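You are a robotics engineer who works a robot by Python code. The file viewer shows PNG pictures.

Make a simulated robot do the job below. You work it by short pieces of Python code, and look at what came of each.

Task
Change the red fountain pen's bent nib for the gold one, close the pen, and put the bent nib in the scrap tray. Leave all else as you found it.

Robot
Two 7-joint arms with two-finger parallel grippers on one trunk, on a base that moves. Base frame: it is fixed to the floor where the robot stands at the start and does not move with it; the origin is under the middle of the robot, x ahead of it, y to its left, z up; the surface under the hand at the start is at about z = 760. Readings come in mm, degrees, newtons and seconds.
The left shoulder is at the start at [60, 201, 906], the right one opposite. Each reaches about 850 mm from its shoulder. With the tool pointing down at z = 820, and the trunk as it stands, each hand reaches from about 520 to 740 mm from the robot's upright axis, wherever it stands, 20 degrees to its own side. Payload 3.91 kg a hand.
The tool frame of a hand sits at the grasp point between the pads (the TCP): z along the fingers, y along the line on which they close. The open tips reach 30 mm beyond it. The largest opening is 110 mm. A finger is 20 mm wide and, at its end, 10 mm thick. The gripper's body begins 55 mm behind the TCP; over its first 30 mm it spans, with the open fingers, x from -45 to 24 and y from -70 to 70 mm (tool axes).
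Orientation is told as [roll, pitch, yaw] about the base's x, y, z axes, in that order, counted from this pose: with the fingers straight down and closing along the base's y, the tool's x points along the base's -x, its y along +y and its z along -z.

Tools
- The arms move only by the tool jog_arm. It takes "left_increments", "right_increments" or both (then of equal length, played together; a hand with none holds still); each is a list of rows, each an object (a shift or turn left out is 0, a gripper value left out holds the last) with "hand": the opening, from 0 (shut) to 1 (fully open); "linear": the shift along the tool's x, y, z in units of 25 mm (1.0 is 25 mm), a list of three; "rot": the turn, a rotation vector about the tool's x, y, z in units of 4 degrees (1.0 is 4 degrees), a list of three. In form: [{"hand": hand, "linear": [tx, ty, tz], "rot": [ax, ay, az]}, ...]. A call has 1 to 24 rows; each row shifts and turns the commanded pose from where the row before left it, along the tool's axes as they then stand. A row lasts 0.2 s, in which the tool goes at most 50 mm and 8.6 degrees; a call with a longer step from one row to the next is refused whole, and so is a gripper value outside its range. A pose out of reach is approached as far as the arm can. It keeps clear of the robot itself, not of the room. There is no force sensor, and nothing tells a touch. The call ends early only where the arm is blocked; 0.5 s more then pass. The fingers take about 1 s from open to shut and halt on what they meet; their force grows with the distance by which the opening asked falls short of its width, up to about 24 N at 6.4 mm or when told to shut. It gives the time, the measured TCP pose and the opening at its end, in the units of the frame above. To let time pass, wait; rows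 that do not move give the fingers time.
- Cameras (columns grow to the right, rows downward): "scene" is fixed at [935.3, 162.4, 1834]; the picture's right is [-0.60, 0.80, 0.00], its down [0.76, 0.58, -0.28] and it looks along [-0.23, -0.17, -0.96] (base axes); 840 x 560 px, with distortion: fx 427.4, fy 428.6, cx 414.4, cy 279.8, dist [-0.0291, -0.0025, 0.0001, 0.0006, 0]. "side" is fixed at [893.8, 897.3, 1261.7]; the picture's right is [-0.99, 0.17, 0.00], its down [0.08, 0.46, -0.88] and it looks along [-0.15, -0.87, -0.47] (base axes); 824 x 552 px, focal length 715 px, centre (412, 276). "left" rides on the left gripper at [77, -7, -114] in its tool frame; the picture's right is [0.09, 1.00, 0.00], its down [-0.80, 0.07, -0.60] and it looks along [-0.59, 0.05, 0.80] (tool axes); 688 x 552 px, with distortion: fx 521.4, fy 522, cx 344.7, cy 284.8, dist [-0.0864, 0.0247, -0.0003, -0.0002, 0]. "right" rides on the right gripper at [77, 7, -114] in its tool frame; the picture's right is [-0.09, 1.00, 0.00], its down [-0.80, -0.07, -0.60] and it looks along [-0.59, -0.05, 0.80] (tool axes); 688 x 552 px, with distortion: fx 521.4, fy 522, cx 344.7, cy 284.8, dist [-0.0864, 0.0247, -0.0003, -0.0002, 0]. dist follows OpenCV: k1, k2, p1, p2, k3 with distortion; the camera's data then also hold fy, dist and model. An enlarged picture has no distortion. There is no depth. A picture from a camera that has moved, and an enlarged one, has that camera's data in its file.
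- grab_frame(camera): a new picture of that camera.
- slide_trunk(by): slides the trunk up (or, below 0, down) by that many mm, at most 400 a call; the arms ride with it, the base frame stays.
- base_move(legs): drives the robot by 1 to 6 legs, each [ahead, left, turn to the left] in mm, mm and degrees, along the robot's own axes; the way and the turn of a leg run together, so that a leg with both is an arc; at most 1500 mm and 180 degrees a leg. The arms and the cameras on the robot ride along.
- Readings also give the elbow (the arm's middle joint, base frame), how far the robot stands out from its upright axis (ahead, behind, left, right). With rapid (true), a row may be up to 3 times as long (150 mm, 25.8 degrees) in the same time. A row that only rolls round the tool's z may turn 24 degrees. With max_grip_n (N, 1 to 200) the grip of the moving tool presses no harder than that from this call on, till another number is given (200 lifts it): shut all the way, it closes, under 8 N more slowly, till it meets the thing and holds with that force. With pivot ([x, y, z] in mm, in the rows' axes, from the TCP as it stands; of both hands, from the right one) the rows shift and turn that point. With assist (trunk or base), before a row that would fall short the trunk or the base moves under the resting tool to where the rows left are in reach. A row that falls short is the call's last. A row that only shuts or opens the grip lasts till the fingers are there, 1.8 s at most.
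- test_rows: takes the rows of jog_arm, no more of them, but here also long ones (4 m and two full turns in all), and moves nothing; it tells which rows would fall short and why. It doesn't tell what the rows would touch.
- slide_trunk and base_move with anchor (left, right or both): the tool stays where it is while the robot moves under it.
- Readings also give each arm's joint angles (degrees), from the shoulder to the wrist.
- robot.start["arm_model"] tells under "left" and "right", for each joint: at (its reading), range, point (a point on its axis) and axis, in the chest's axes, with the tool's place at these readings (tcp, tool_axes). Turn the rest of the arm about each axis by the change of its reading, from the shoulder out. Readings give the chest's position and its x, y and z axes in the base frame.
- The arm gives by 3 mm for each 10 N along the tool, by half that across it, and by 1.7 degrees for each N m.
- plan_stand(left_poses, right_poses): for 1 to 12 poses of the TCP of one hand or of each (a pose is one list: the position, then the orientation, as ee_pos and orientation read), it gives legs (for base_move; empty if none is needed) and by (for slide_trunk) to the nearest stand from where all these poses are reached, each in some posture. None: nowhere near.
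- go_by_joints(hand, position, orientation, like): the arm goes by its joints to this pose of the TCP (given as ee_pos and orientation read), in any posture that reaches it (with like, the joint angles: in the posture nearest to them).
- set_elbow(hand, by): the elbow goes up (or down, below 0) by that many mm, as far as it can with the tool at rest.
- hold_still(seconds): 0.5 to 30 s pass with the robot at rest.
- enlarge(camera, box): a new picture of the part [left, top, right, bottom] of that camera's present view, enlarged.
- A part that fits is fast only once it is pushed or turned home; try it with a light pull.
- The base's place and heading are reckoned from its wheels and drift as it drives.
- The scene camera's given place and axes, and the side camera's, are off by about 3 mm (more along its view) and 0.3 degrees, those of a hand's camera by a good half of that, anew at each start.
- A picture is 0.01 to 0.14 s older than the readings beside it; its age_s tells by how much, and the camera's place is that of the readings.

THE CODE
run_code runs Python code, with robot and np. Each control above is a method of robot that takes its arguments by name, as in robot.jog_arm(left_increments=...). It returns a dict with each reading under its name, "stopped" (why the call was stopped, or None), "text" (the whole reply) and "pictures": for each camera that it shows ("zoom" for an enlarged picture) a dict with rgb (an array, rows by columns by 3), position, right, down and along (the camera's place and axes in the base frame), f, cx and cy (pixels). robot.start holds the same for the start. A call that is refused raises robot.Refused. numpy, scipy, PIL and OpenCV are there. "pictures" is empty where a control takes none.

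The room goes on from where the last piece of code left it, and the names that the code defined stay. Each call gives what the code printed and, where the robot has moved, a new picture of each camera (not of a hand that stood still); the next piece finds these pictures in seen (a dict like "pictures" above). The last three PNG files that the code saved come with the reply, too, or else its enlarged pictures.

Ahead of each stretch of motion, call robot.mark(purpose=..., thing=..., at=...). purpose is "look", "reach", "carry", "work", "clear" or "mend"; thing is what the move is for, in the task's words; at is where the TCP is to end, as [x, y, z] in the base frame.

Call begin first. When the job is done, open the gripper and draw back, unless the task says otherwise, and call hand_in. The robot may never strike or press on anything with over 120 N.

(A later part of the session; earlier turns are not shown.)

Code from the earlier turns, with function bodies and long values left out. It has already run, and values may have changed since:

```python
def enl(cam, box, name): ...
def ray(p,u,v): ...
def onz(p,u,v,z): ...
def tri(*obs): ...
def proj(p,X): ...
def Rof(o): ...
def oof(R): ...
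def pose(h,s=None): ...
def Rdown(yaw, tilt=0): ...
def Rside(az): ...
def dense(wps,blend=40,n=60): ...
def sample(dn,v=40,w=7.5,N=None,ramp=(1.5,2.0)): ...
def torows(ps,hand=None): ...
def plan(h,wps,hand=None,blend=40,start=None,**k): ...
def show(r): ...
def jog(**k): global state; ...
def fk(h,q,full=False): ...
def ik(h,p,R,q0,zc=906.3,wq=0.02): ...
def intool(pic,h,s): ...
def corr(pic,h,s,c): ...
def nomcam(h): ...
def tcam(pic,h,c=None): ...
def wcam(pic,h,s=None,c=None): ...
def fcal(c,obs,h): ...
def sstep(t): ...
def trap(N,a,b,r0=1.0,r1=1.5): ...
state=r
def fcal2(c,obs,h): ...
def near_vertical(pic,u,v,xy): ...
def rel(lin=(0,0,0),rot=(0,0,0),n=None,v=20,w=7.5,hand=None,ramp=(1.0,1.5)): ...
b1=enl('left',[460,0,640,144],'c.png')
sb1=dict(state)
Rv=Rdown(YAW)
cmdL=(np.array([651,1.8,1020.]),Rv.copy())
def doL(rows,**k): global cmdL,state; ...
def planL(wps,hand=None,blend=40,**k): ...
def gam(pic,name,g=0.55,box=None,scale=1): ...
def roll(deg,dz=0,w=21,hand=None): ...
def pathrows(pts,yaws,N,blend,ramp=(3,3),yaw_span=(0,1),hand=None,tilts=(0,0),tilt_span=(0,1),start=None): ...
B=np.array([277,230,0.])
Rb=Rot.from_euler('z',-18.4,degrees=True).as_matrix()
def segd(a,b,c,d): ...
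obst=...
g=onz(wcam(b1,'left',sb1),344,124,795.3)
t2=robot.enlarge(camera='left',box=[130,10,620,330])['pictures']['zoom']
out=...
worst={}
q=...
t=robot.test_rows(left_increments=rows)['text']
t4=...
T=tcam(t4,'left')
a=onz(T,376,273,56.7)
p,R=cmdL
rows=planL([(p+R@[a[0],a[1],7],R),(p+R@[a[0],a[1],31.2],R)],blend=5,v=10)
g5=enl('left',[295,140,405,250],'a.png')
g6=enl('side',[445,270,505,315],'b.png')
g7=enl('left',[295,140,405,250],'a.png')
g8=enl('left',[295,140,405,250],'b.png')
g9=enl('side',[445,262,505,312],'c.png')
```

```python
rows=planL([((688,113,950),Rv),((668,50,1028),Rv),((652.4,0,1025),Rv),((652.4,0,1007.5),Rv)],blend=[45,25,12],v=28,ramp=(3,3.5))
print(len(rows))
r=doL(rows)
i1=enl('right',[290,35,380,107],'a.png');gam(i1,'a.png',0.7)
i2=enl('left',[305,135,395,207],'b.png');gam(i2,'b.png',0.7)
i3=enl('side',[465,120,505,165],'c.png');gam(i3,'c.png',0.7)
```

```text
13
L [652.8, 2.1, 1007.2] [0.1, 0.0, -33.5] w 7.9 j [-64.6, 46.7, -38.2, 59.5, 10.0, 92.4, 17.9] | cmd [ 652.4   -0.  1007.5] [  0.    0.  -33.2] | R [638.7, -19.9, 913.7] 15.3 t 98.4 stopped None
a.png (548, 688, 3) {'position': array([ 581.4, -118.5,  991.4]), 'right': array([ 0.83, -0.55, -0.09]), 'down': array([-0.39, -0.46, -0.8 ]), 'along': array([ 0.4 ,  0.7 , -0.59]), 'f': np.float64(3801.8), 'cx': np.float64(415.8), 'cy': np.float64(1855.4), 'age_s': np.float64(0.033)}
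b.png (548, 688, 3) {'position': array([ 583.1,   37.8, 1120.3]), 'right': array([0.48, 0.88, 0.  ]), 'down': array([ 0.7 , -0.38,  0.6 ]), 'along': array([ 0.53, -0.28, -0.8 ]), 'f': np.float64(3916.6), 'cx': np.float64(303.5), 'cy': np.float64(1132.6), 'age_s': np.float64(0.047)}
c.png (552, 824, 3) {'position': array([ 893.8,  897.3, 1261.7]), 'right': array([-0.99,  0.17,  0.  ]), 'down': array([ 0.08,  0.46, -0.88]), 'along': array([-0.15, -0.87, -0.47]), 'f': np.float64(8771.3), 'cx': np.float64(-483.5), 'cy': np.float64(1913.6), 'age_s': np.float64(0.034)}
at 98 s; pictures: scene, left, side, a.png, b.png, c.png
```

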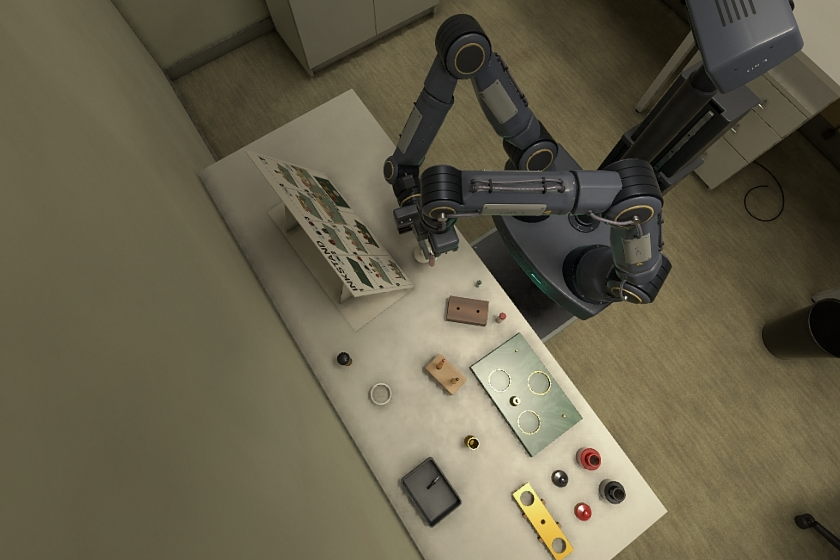

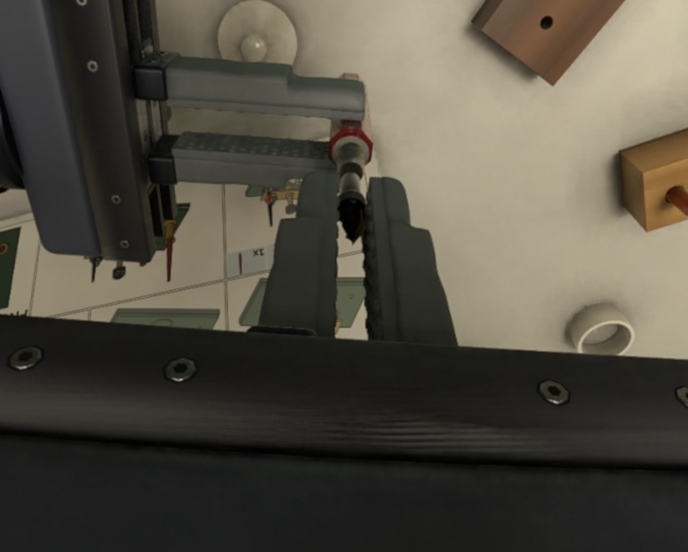

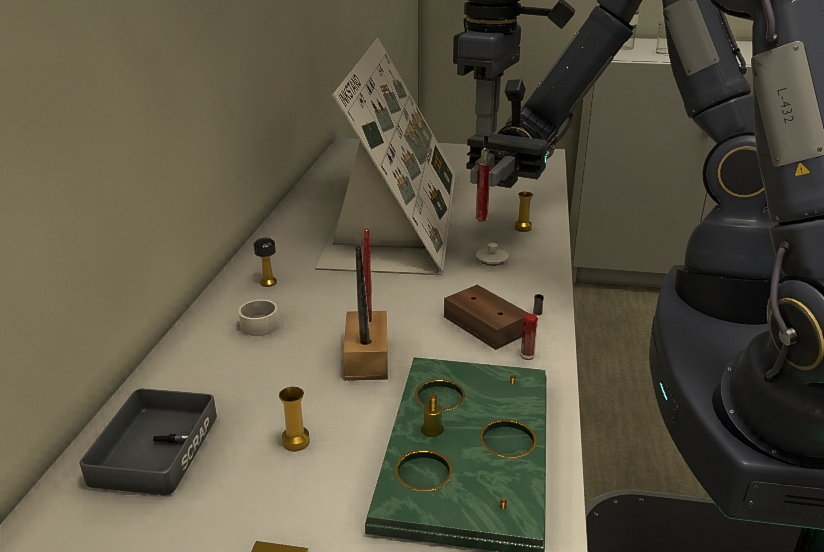

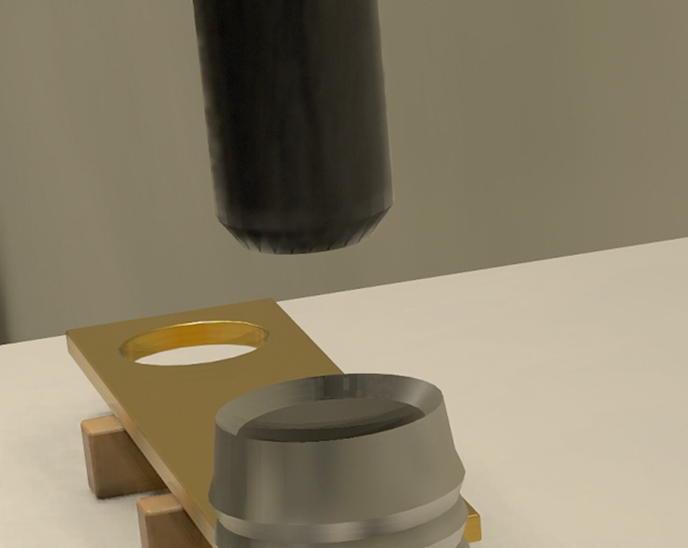

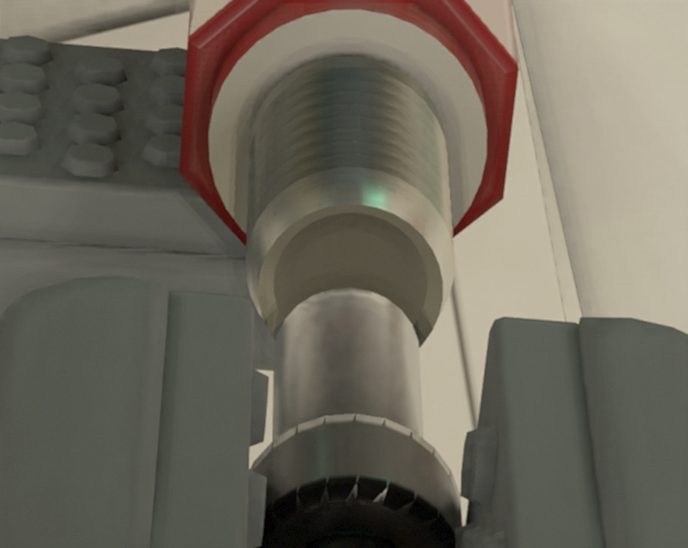

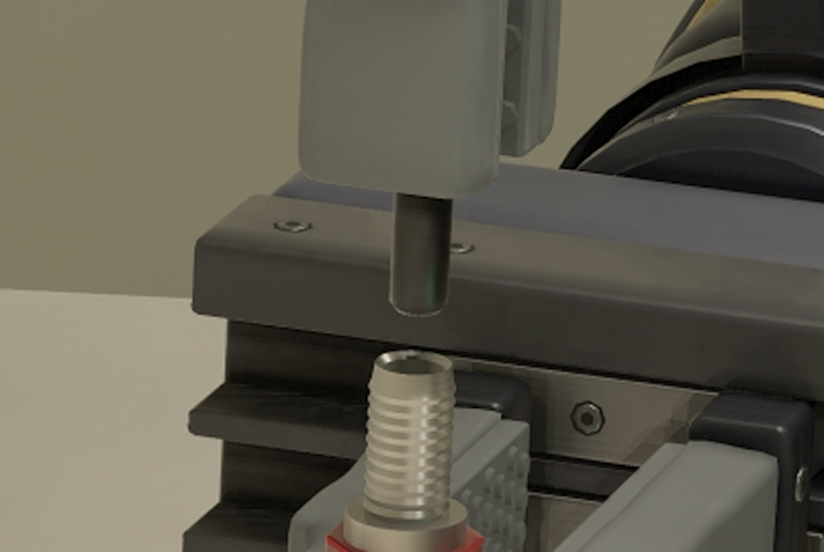

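```python
T=tcam(i1,'right')
s_=(onz(T,217,215,24.5)+onz(T,393,204,24.5))/2;s2=(onz(T,194,10,24.5)+onz(T,378,0,24.5))/2;m_=(onz(T,216,420,24.5)+onz(T,443,394,24.5))/2
print('right tool: stem low',s_,'stem high',s2,'mouth',m_)
T=tcam(i2,'left')
print('left tool: stem',(onz(T,276,345,46.3)+onz(T,419,355,46.3))/2,'mouth',(onz(T,261,283,53)+onz(T,442,295,53))/2,'ring',(onz(T,208,130,69.6)+onz(T,488,148,69.6))/2)
```

```text
right tool: stem low [46.63 -0.1  24.5 ] stem high [53.2  -0.06 24.5 ] mouth [39.89  0.08 24.5 ]
left tool: stem [ 0.26 -0.1  46.3 ] mouth [ 0.12  0.16 53.  ] ring [ 0.43  0.11 69.6 ]
at 98 s; pictures: none, as the robot has not moved
```

```python
robot.mark(purpose="work",thing="push the gold nib into the pen",at=[652.5,0.2,981])
r=doL(rel((0,0.2,10),n=6))
i4=enl('right',[280,20,400,116],'a.png');gam(i4,'a.png',0.7)
i5=enl('left',[295,140,405,250],'b.png');gam(i5,'b.png',0.7)
```

```text
L [651.8, 1.5, 997.3] [0.2, -0.2, -33.5] w 7.9 j [-64.9, 46.7, -38.0, 61.4, 9.9, 90.5, 17.9] | cmd [652.5   0.2 997.5] [  0.    0.  -33.2] | R [638.4, -20.0, 913.7] 15.3 t 100.0 stopped None
a.png (548, 688, 3) {'position': array([ 581. , -118.6,  991.3]), 'right': array([ 0.83, -0.55, -0.08]), 'down': array([-0.38, -0.46, -0.8 ]), 'along': array([ 0.4 ,  0.7 , -0.59]), 'f': np.float64(2847.2), 'cx': np.float64(370.1), 'cy': np.float64(1476.5), 'age_s': np.float64(0.03)}
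b.png (548, 688, 3) {'position': array([ 582.5,   37.7, 1111. ]), 'right': array([0.48, 0.88, 0.  ]), 'down': array([ 0.7 , -0.38,  0.6 ]), 'along': array([ 0.53, -0.28, -0.8 ]), 'f': np.float64(2575.8), 'cx': np.float64(317.4), 'cy': np.float64(719.7), 'age_s': np.float64(0.044)}
at 100 s; pictures: scene, right, left, side, a.png, b.png
```

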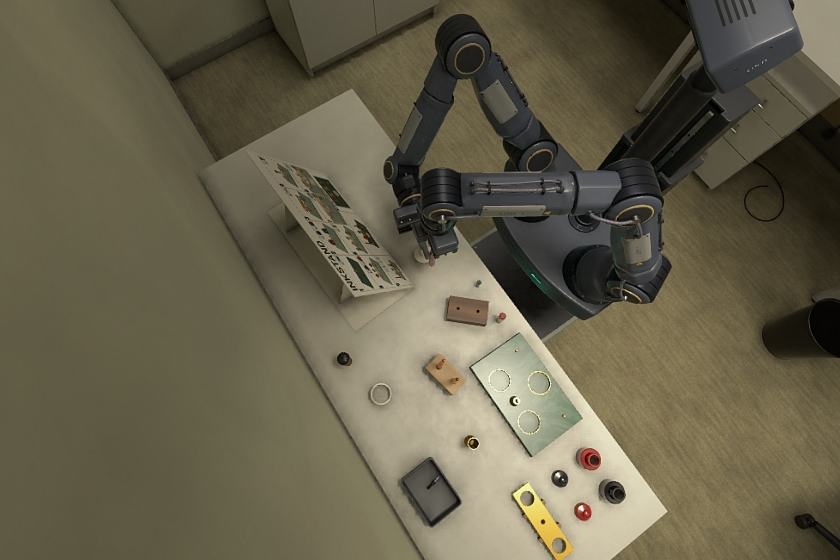

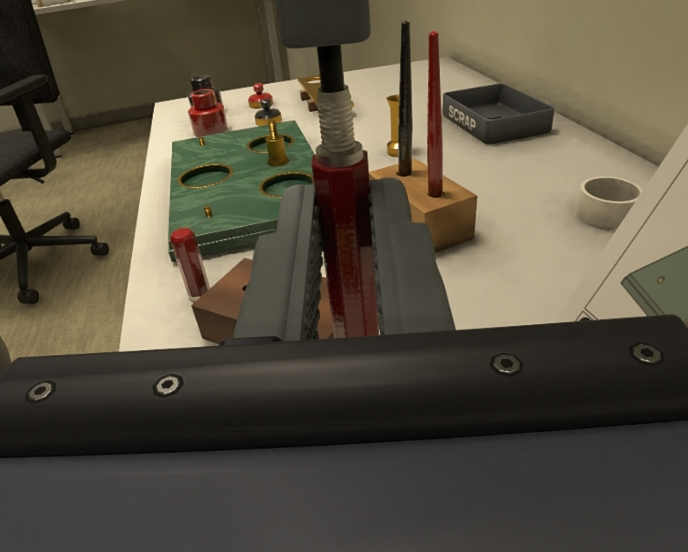

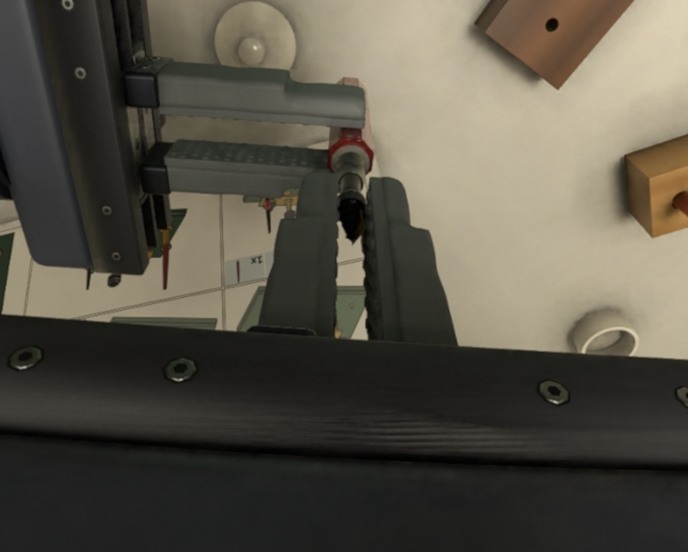

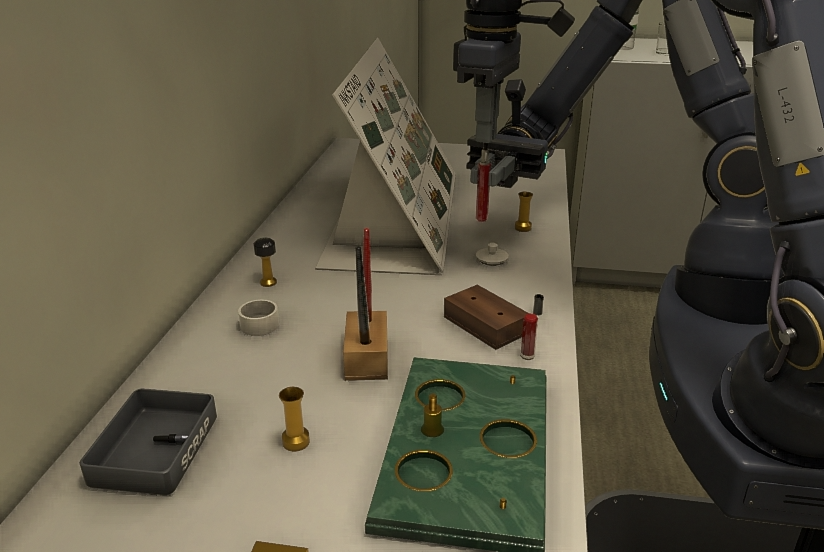

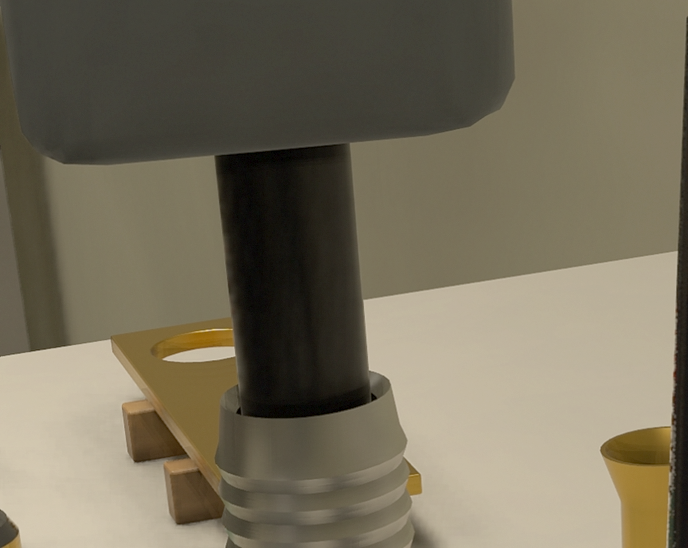

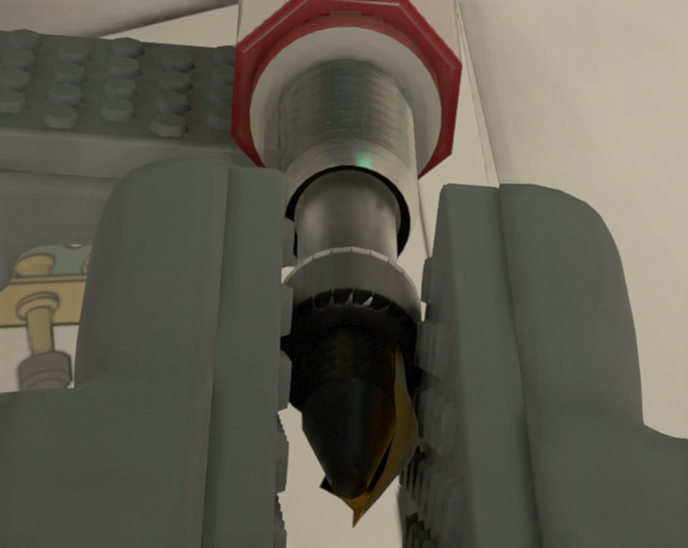

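```python
T=tcam(i4,'right');print('finger tip x',onz(T,280,151,12.4))
r=doL(rel((0,0,18.5),n=9,ramp=(1,3)))
i6=enl('right',[280,50,400,146],'a.png');gam(i6,'a.png',0.7)
i7=enl('left',[295,140,405,250],'b.png');gam(i7,'b.png',0.7)
```

```text
finger tip x [53.07  0.56 12.4 ]
L [652.5, 2.1, 983.9] [0.0, -0.3, -33.4] w 7.9 j [-64.9, 46.6, -37.8, 64.2, 9.9, 87.6, 17.7] | cmd [652.5   0.2 979. ] [  0.    0.  -33.2] | R [638.4, -18.7, 912.7] 15.3 t 101.9 stopped None
a.png (548, 688, 3) {'position': array([ 580.1, -117.5,  990. ]), 'right': array([ 0.83, -0.55, -0.09]), 'down': array([-0.39, -0.46, -0.8 ]), 'along': array([ 0.4 ,  0.69, -0.6 ]), 'f': np.float64(2874.9), 'cx': np.float64(370.3), 'cy': np.float64(1316.6), 'age_s': np.float64(0.026)}
b.png (548, 688, 3) {'position': array([ 583.3,   38.7, 1095.4]), 'right': array([0.48, 0.88, 0.  ]), 'down': array([ 0.7 , -0.38,  0.6 ]), 'along': array([ 0.53, -0.28, -0.8 ]), 'f': np.float64(2575.8), 'cx': np.float64(317.4), 'cy': np.float64(719.7), 'age_s': np.float64(0.04)}
at 102 s; pictures: scene, right, left, side, a.png, b.png
```

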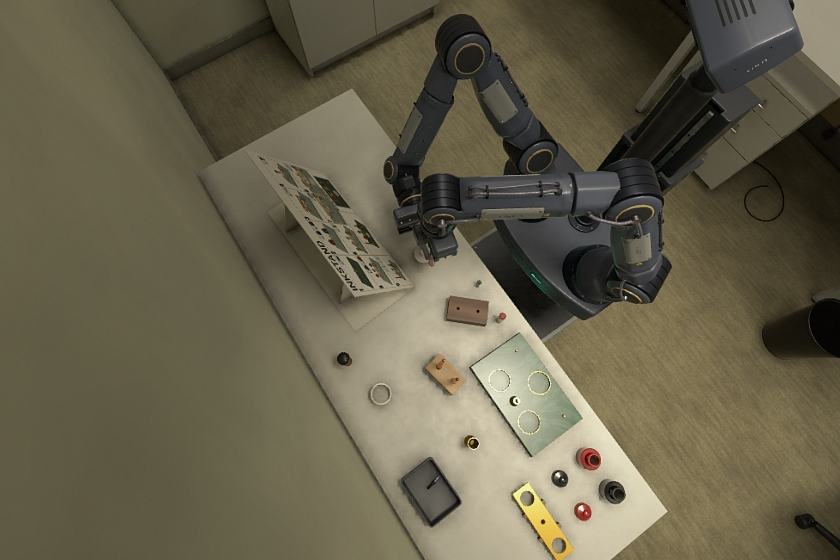

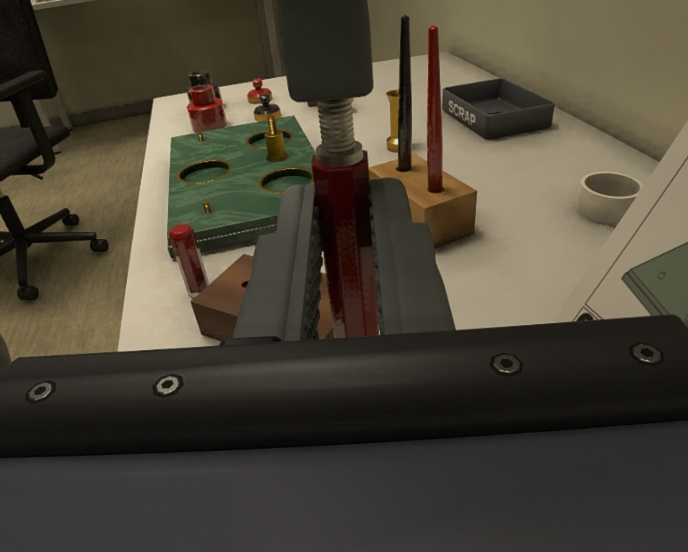

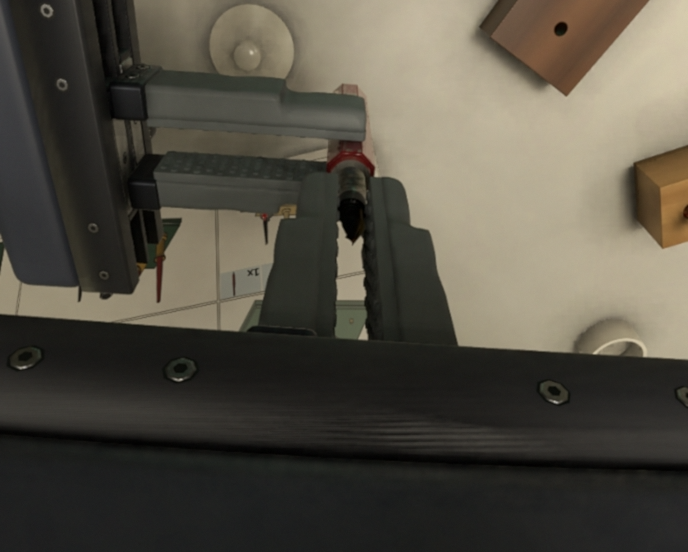

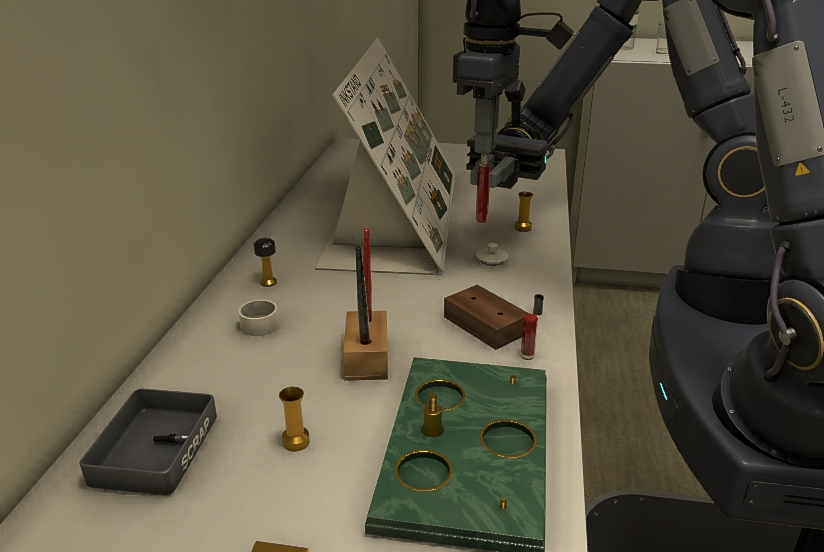

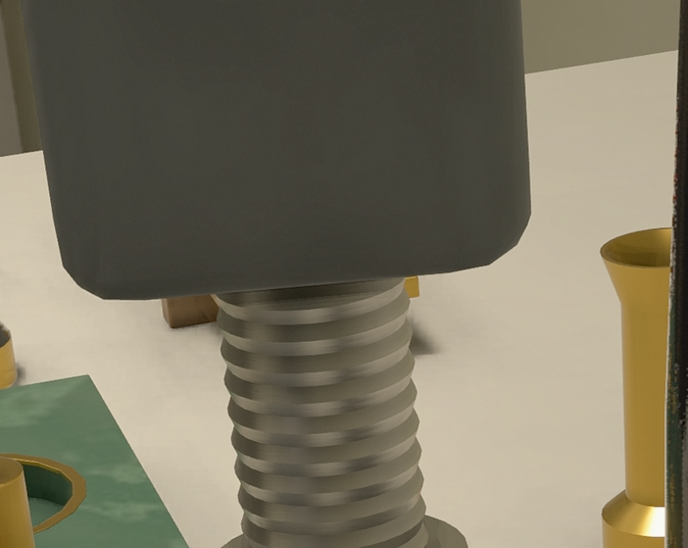

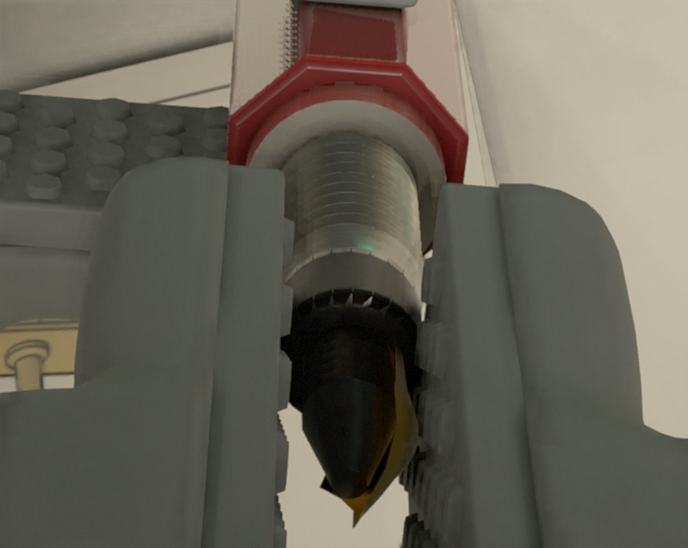

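```python
r=doL(rel((0,0,-8.3),n=4))
i8=enl('left',[295,140,405,250],'b.png');gam(i8,'b.png',0.7)
```

```text
L [653.0, 2.2, 985.9] [0.2, -0.1, -33.5] w 7.9 j [-64.8, 46.7, -37.7, 63.3, 9.7, 88.6, 17.9] | cmd [652.5   0.2 987.3] [  0.    0.  -33.2] | R [639.6, -19.0, 917.0] 15.3 t 103.0 stopped None
b.png (548, 688, 3) {'position': array([ 584.1,   38.6, 1100.2]), 'right': array([0.47, 0.88, 0.  ]), 'down': array([ 0.71, -0.38,  0.6 ]), 'along': array([ 0.53, -0.28, -0.8 ]), 'f': np.float64(2575.8), 'cx': np.float64(317.4), 'cy': np.float64(719.7), 'age_s': np.float64(0.038)}
at 103 s; pictures: scene, right, left, side, b.png
```

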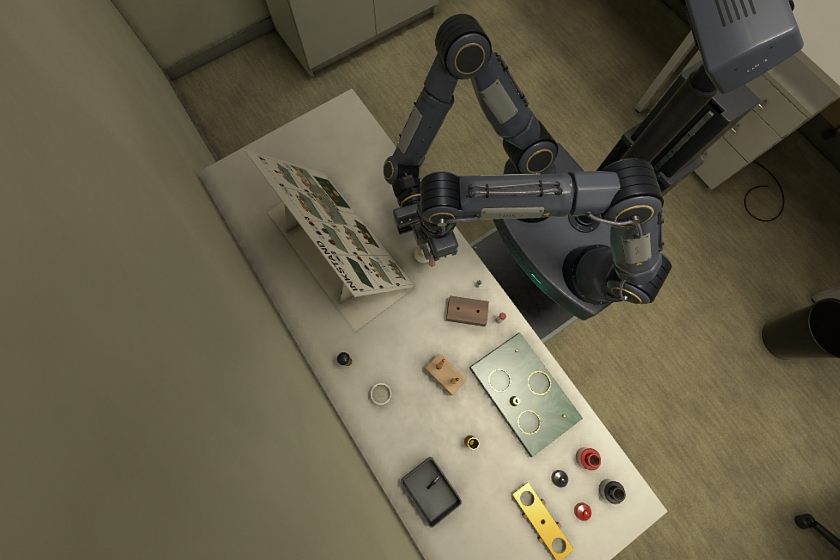

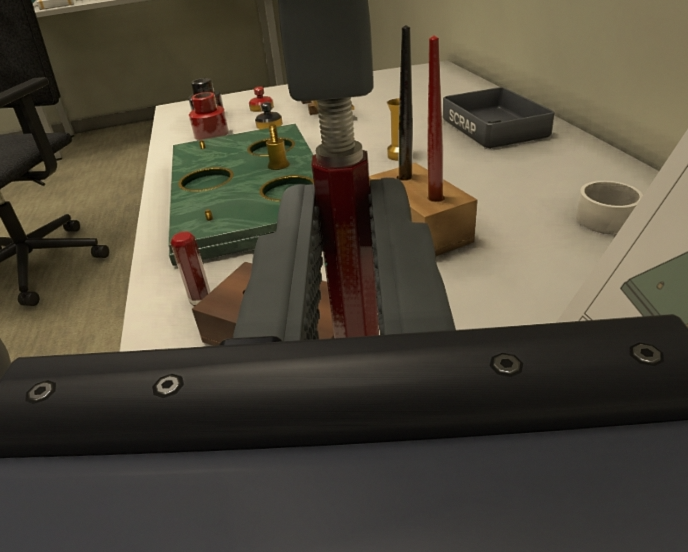

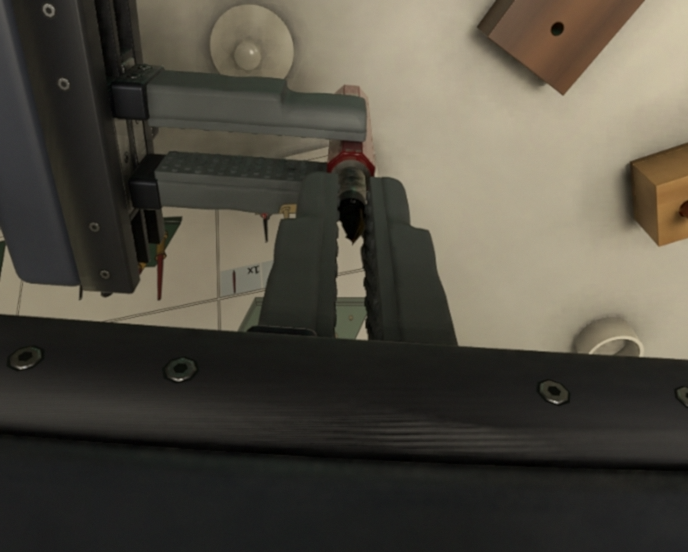

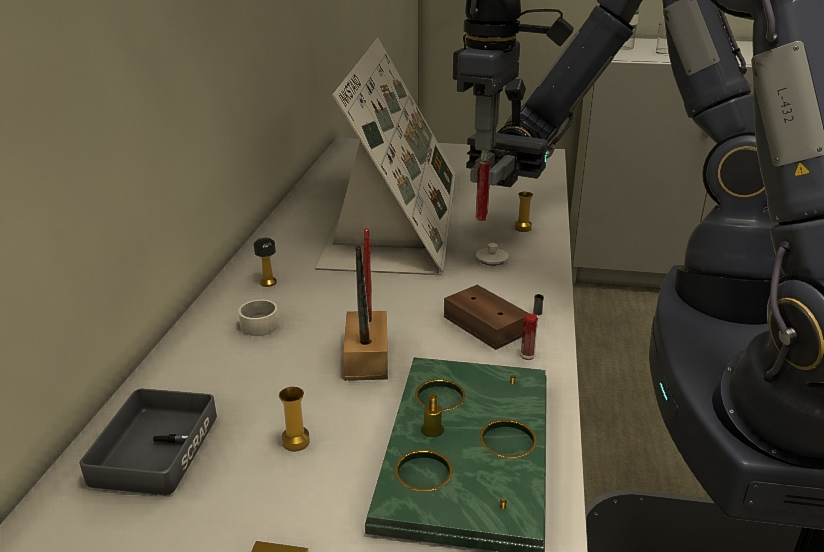

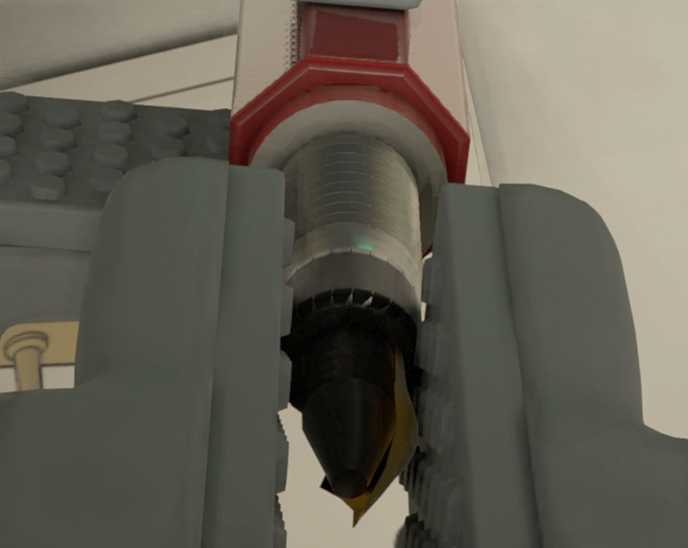

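```python
robot.mark(purpose="clear",thing="gold nib",at=[652.5,0,1025])
r=doL([dict(hand=0.24)])
robot.mark(purpose="reach",thing="pen's grip section",at=[600,115,797.6])
rows=planL([((652.5,0.2,1034),Rv),((618,76,1030),Rv),((600,115,900),Rv),((600,115,797.8),Rv)],blend=[14,40,50],v=28,ramp=(2.5,5))
print(len(rows))
r=doL(rows)
j1=enl('left',[280,130,420,290],'a.png');gam(j1,'a.png',0.7)
j2=enl('right',[260,0,420,170],'b.png');gam(j2,'b.png',0.7)
j3=enl('side',[465,125,505,172],'c.png');gam(j3,'c.png',0.7)
```

```text
L [653.6, 1.7, 988.9] [-0.4, 0.1, -33.5] w 26.5 j [-64.5, 46.7, -37.5, 63.0, 10.1, 88.9, 17.8] | cmd [652.5   0.2 987.3] [  0.    0.  -33.2] | R [638.3, -20.0, 914.7] 15.3 t 104.0 stopped None
17
L [600.2, 117.2, 796.8] [-0.3, 0.1, -33.5] w 26.5 j [-67.2, 39.9, -36.8, 112.0, 9.0, 46.5, 13.1] | cmd [600.  115.  797.8] [  0.    0.  -33.2] | R [638.3, -20.0, 914.7] 15.3 t 107.9 stopped None
a.png (548, 688, 3) {'position': array([532.9, 152.7, 911.7]), 'right': array([ 0.48,  0.88, -0.  ]), 'down': array([ 0.71, -0.38,  0.59]), 'along': array([ 0.52, -0.28, -0.81]), 'f': np.float64(1772.1), 'cx': np.float64(325.7), 'cy': np.float64(530.1), 'age_s': np.float64(0.045)}
b.png (548, 688, 3) {'position': array([ 581.3, -118.6,  991.2]), 'right': array([ 0.83, -0.55, -0.09]), 'down': array([-0.38, -0.46, -0.8 ]), 'along': array([ 0.4 ,  0.7 , -0.59]), 'f': np.float64(1614.2), 'cx': np.float64(358.8), 'cy': np.float64(904.2), 'age_s': np.float64(0.031)}
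c.png (552, 824, 3) {'position': array([ 893.8,  897.3, 1261.7]), 'right': array([-0.99,  0.17,  0.  ]), 'down': array([ 0.08,  0.46, -0.88]), 'along': array([-0.15, -0.87, -0.47]), 'f': np.float64(8398.0), 'cx': np.float64(-445.4), 'cy': np.float64(1773.4), 'age_s': np.float64(0.032)}
at 108 s; pictures: scene, right, left, side, a.png, b.png, c.png
```

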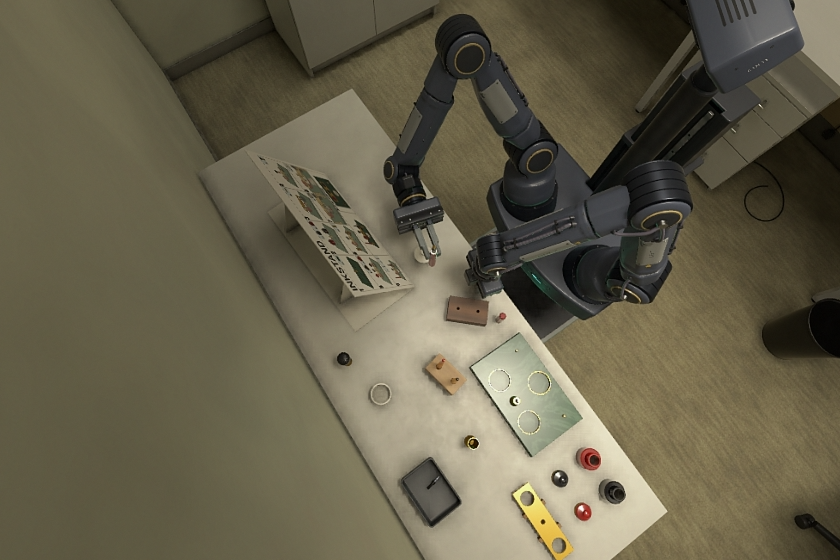

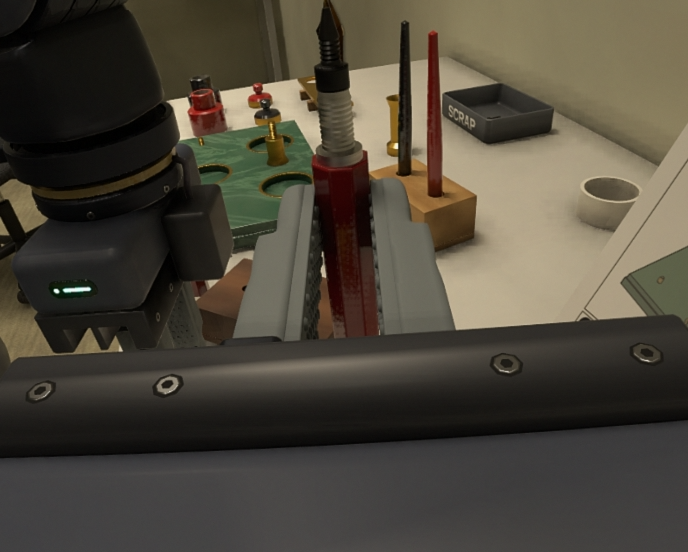

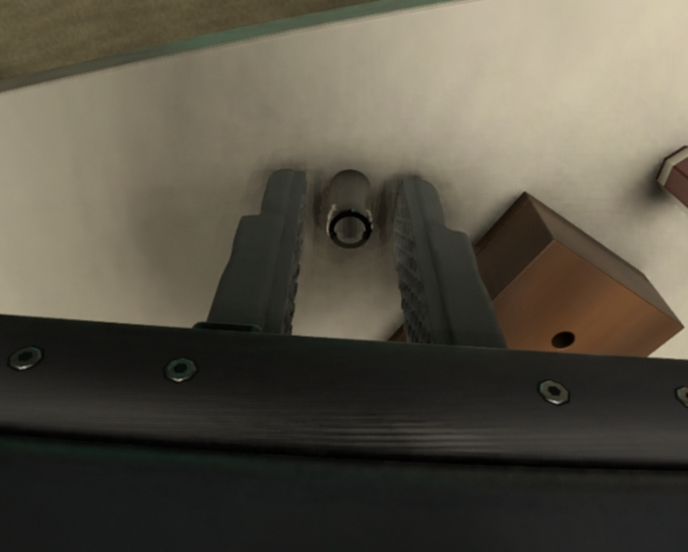

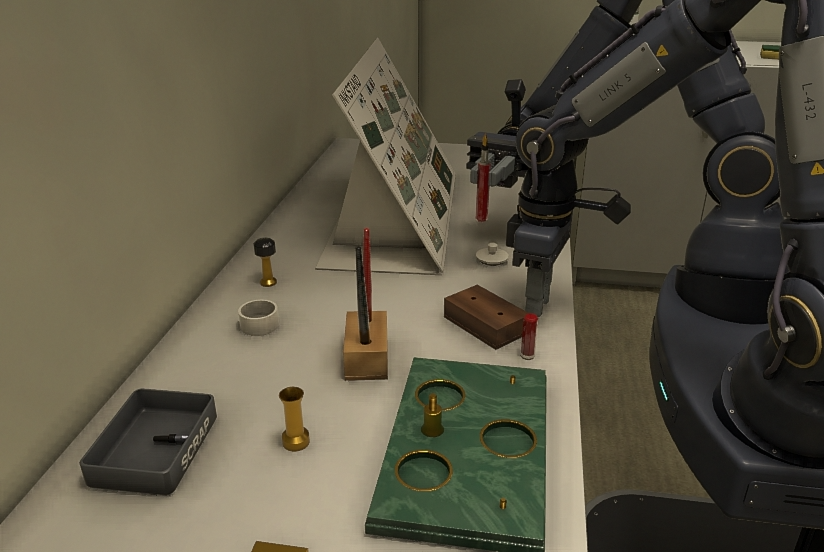

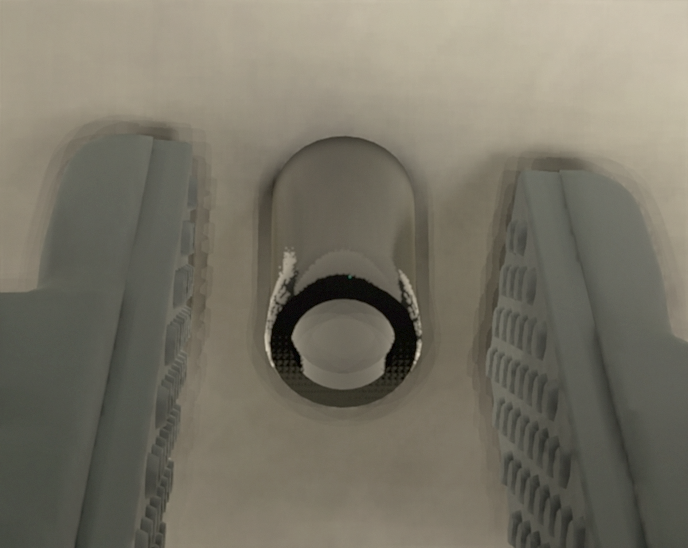

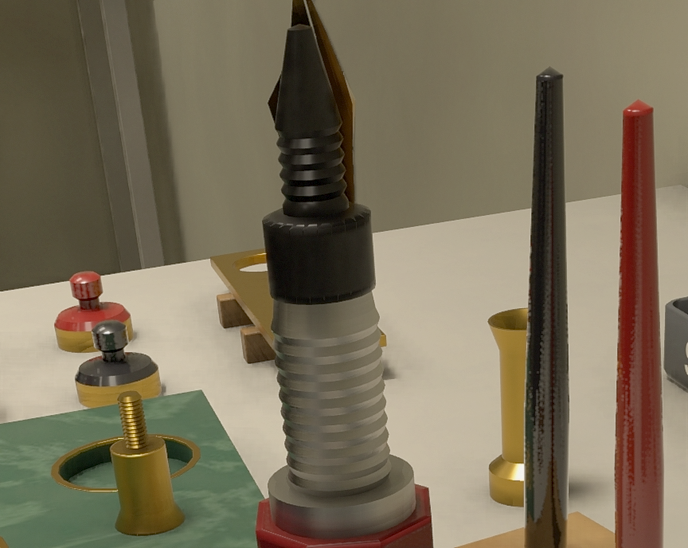

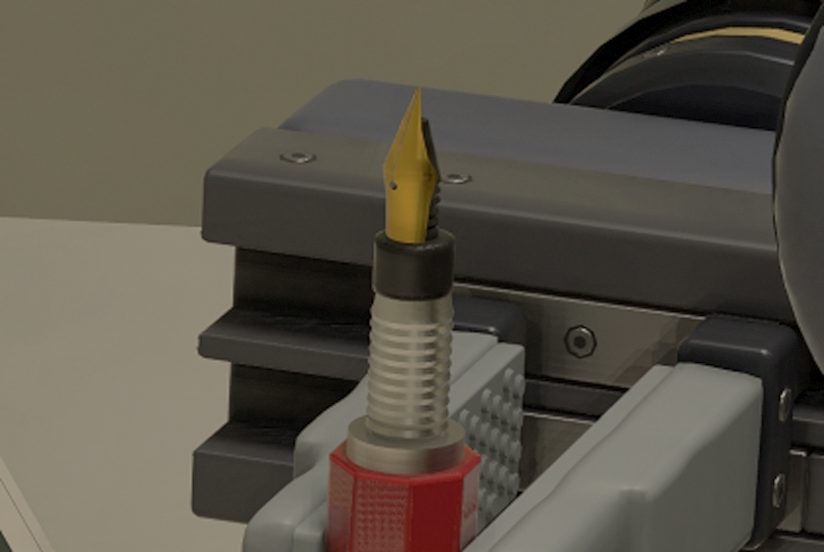

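```python
a=onz(tcam(j1,'left'),343,343,11.8);print(a)
r=doL([dict(linear=[(a[0]-0.2)/25,(a[1]+0.1)/25,0]),dict(hand=0.0)])
k1=enl('left',[280,130,420,290],'c.png');gam(k1,'c.png',0.7)
robot.mark(purpose="carry",thing="pen's grip section, back over the gold nib",at=[652.3,0,980.5])
p,R=cmdL
rows=planL([((p[0],p[1],900),Rv),((618,76,1038),Rv),((652.3,0,1036),Rv),((652.3,0,1021),Rv)],blend=[50,40,10],v=28,ramp=(3,3.5))
print(len(rows))
r=doL(rows)
k2=enl('left',[290,120,410,270],'a.png');gam(k2,'a.png',0.7)
k3=enl('side',[465,112,505,162],'b.png');gam(k3,'b.png',0.7)
```

```text
[ 1.83 -0.74 11.8 ]
L [599.1, 116.2, 798.6] [-0.3, 0.2, -33.5] w 12.6 j [-67.4, 39.9, -36.8, 112.1, 9.0, 46.6, 13.3] | cmd [598.3 115.4 797.8] [  0.    0.  -33.2] | R [638.3, -20.0, 914.7] 15.3 t 108.7 stopped None
c.png (548, 688, 3) {'position': array([531.7, 152. , 911.8]), 'right': array([ 0.48,  0.88, -0.01]), 'down': array([ 0.71, -0.38,  0.59]), 'along': array([ 0.52, -0.29, -0.81]), 'f': np.float64(1772.1), 'cx': np.float64(325.7), 'cy': np.float64(530.1), 'age_s': np.float64(0.026)}
16
L [652.5, 2.4, 1020.6] [-0.3, 0.2, -33.5] w 12.6 j [-64.2, 46.7, -38.4, 56.8, 10.4, 95.1, 17.9] | cmd [ 652.3   -0.  1021. ] [  0.    0.  -33.2] | R [638.2, -19.9, 914.7] 15.3 t 112.2 stopped None
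a.png (548, 688, 3) {'position': array([ 585.3,   38.5, 1135.3]), 'right': array([ 0.48,  0.88, -0.  ]), 'down': array([ 0.71, -0.38,  0.59]), 'along': array([ 0.52, -0.28, -0.81]), 'f': np.float64(1886.5), 'cx': np.float64(324.5), 'cy': np.float64(601.3), 'age_s': np.float64(0.053)}
b.png (552, 824, 3) {'position': array([ 893.8,  897.3, 1261.7]), 'right': array([-0.99,  0.17,  0.  ]), 'down': array([ 0.08,  0.46, -0.88]), 'along': array([-0.15, -0.87, -0.47]), 'f': np.float64(7894.1), 'cx': np.float64(-393.9), 'cy': np.float64(1810.6), 'age_s': np.float64(0.04)}
at 112 s; pictures: scene, left, side, c.png, a.png, b.png
```

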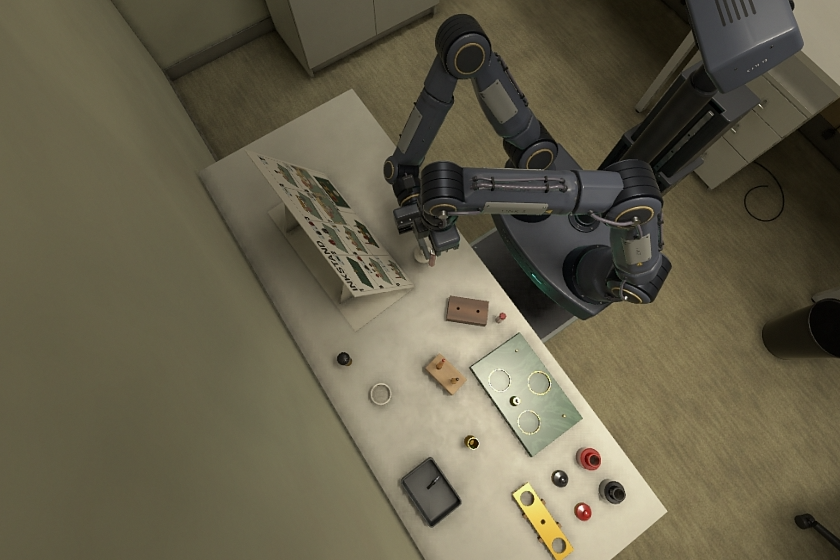

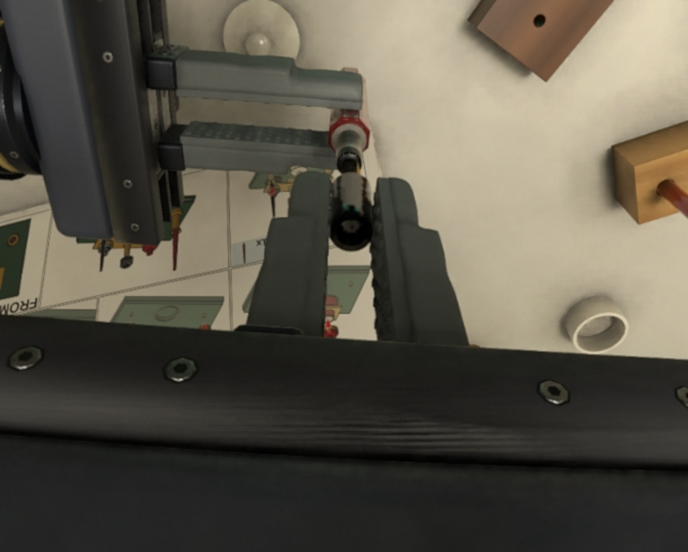

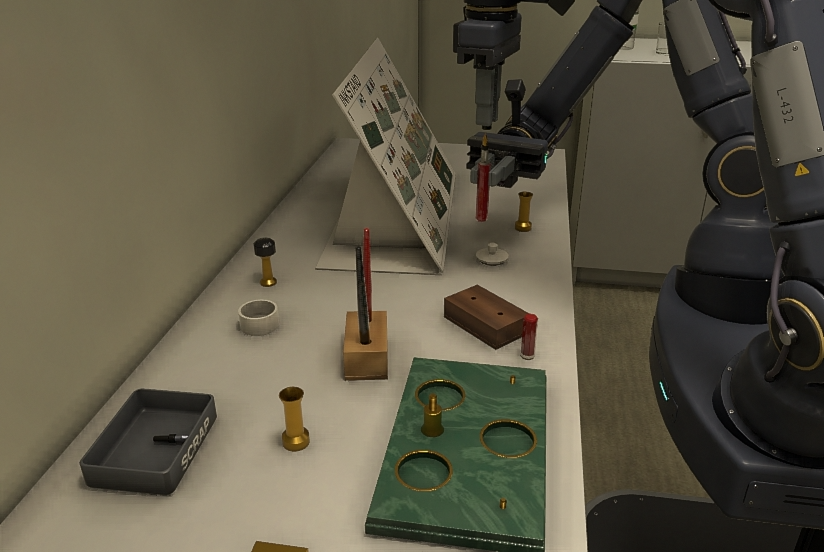

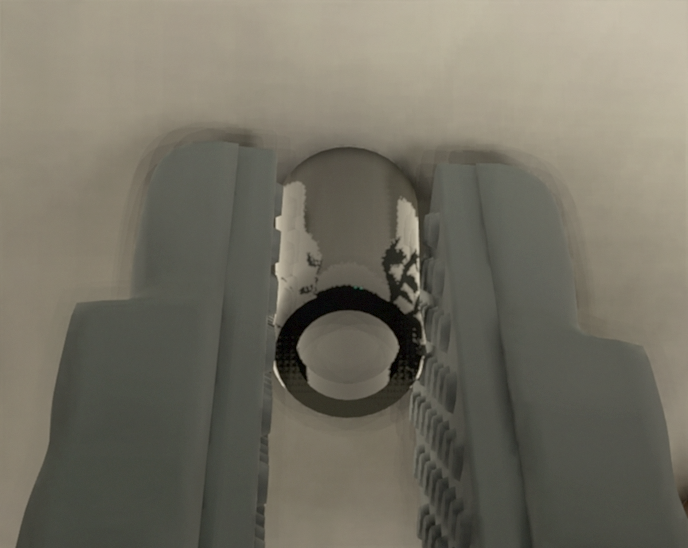

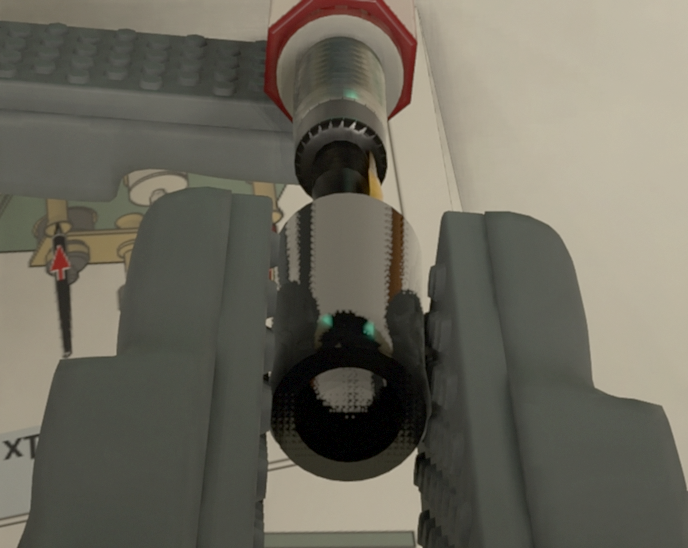

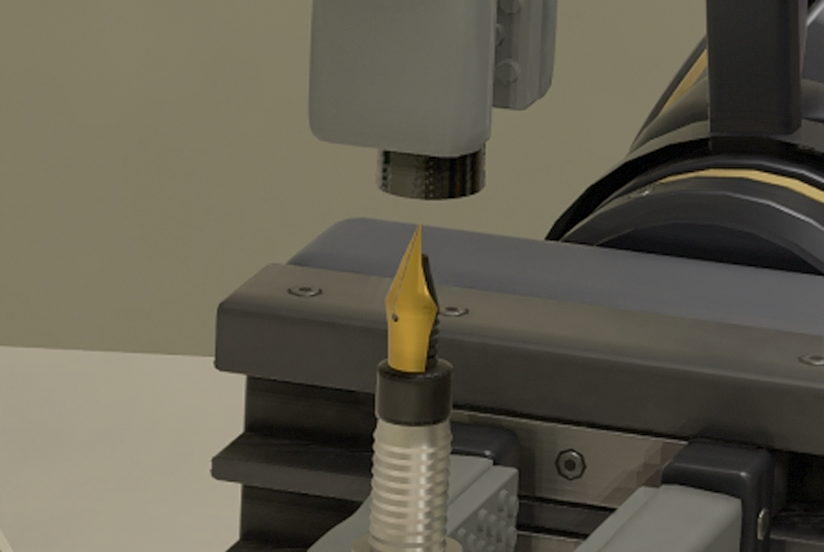

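```python
T=tcam(k2,'left')
sec=onz(T,349,415,11.8);print('section mouth',sec,'bottom front',onz(T,349,193,37.5))
for z in(60,61,62): print('collar',z,onz(T,341,162,z),'ring',onz(T,341,68,z+22.4))
c0=near_vertical(k3,414.5,368,(648,3));c1=near_vertical(k3,430.5,186,(648,3));c2=near_vertical(k3,408,530,(648,3));print(c0,c1,c2,'lateral',(c1-c0)@np.array(k3['right']))
```

```text
section mouth [ 0.74 -0.18 11.8 ] bottom front [ 7.29 -0.54 37.5 ]
collar 60 [ 0.33 -0.45 60.  ] ring [ 1.24 -0.39 82.4 ]
collar 61 [-0.1 -0.4 61. ] ring [ 0.86 -0.35 83.4 ]
collar 62 [-0.53 -0.36 62.  ] ring [ 0.48 -0.31 84.4 ]
[645.05   3.82 966.59] [644.26   4.04 989.04] [644.87   3.87 946.2 ] lateral 0.817836206581823
at 112 s; pictures: none, as the robot has not moved
```

```python
r=doL(rel((-0.75,-0.15,12),n=5))
k4=enl('right',[275,0,395,96],'a.png');gam(k4,'a.png',0.7)
k5=enl('left',[300,120,400,220],'b.png');gam(k5,'b.png',0.7)
```

```text
L [654.4, 1.2, 1009.7] [-0.3, 0.2, -33.5] w 12.6 j [-64.2, 47.0, -38.1, 58.6, 10.4, 93.1, 17.8] | cmd [ 652.8   -0.5 1009. ] [  0.    0.  -33.2] | R [638.3, -20.1, 914.7] 15.3 t 113.5 stopped None
a.png (548, 688, 3) {'position': array([ 581.4, -118.7,  991.1]), 'right': array([ 0.83, -0.55, -0.09]), 'down': array([-0.38, -0.46, -0.8 ]), 'along': array([ 0.4 ,  0.7 , -0.59]), 'f': np.float64(2819.9), 'cx': np.float64(397.7), 'cy': np.float64(1578.6), 'age_s': np.float64(0.036)}
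b.png (548, 688, 3) {'position': array([ 585.9,   36.6, 1124. ]), 'right': array([ 0.48,  0.88, -0.  ]), 'down': array([ 0.71, -0.38,  0.59]), 'along': array([ 0.52, -0.28, -0.81]), 'f': np.float64(2819.9), 'cx': np.float64(314.8), 'cy': np.float64(898.4), 'age_s': np.float64(0.05)}
at 114 s; pictures: scene, left, side, a.png, b.png
```

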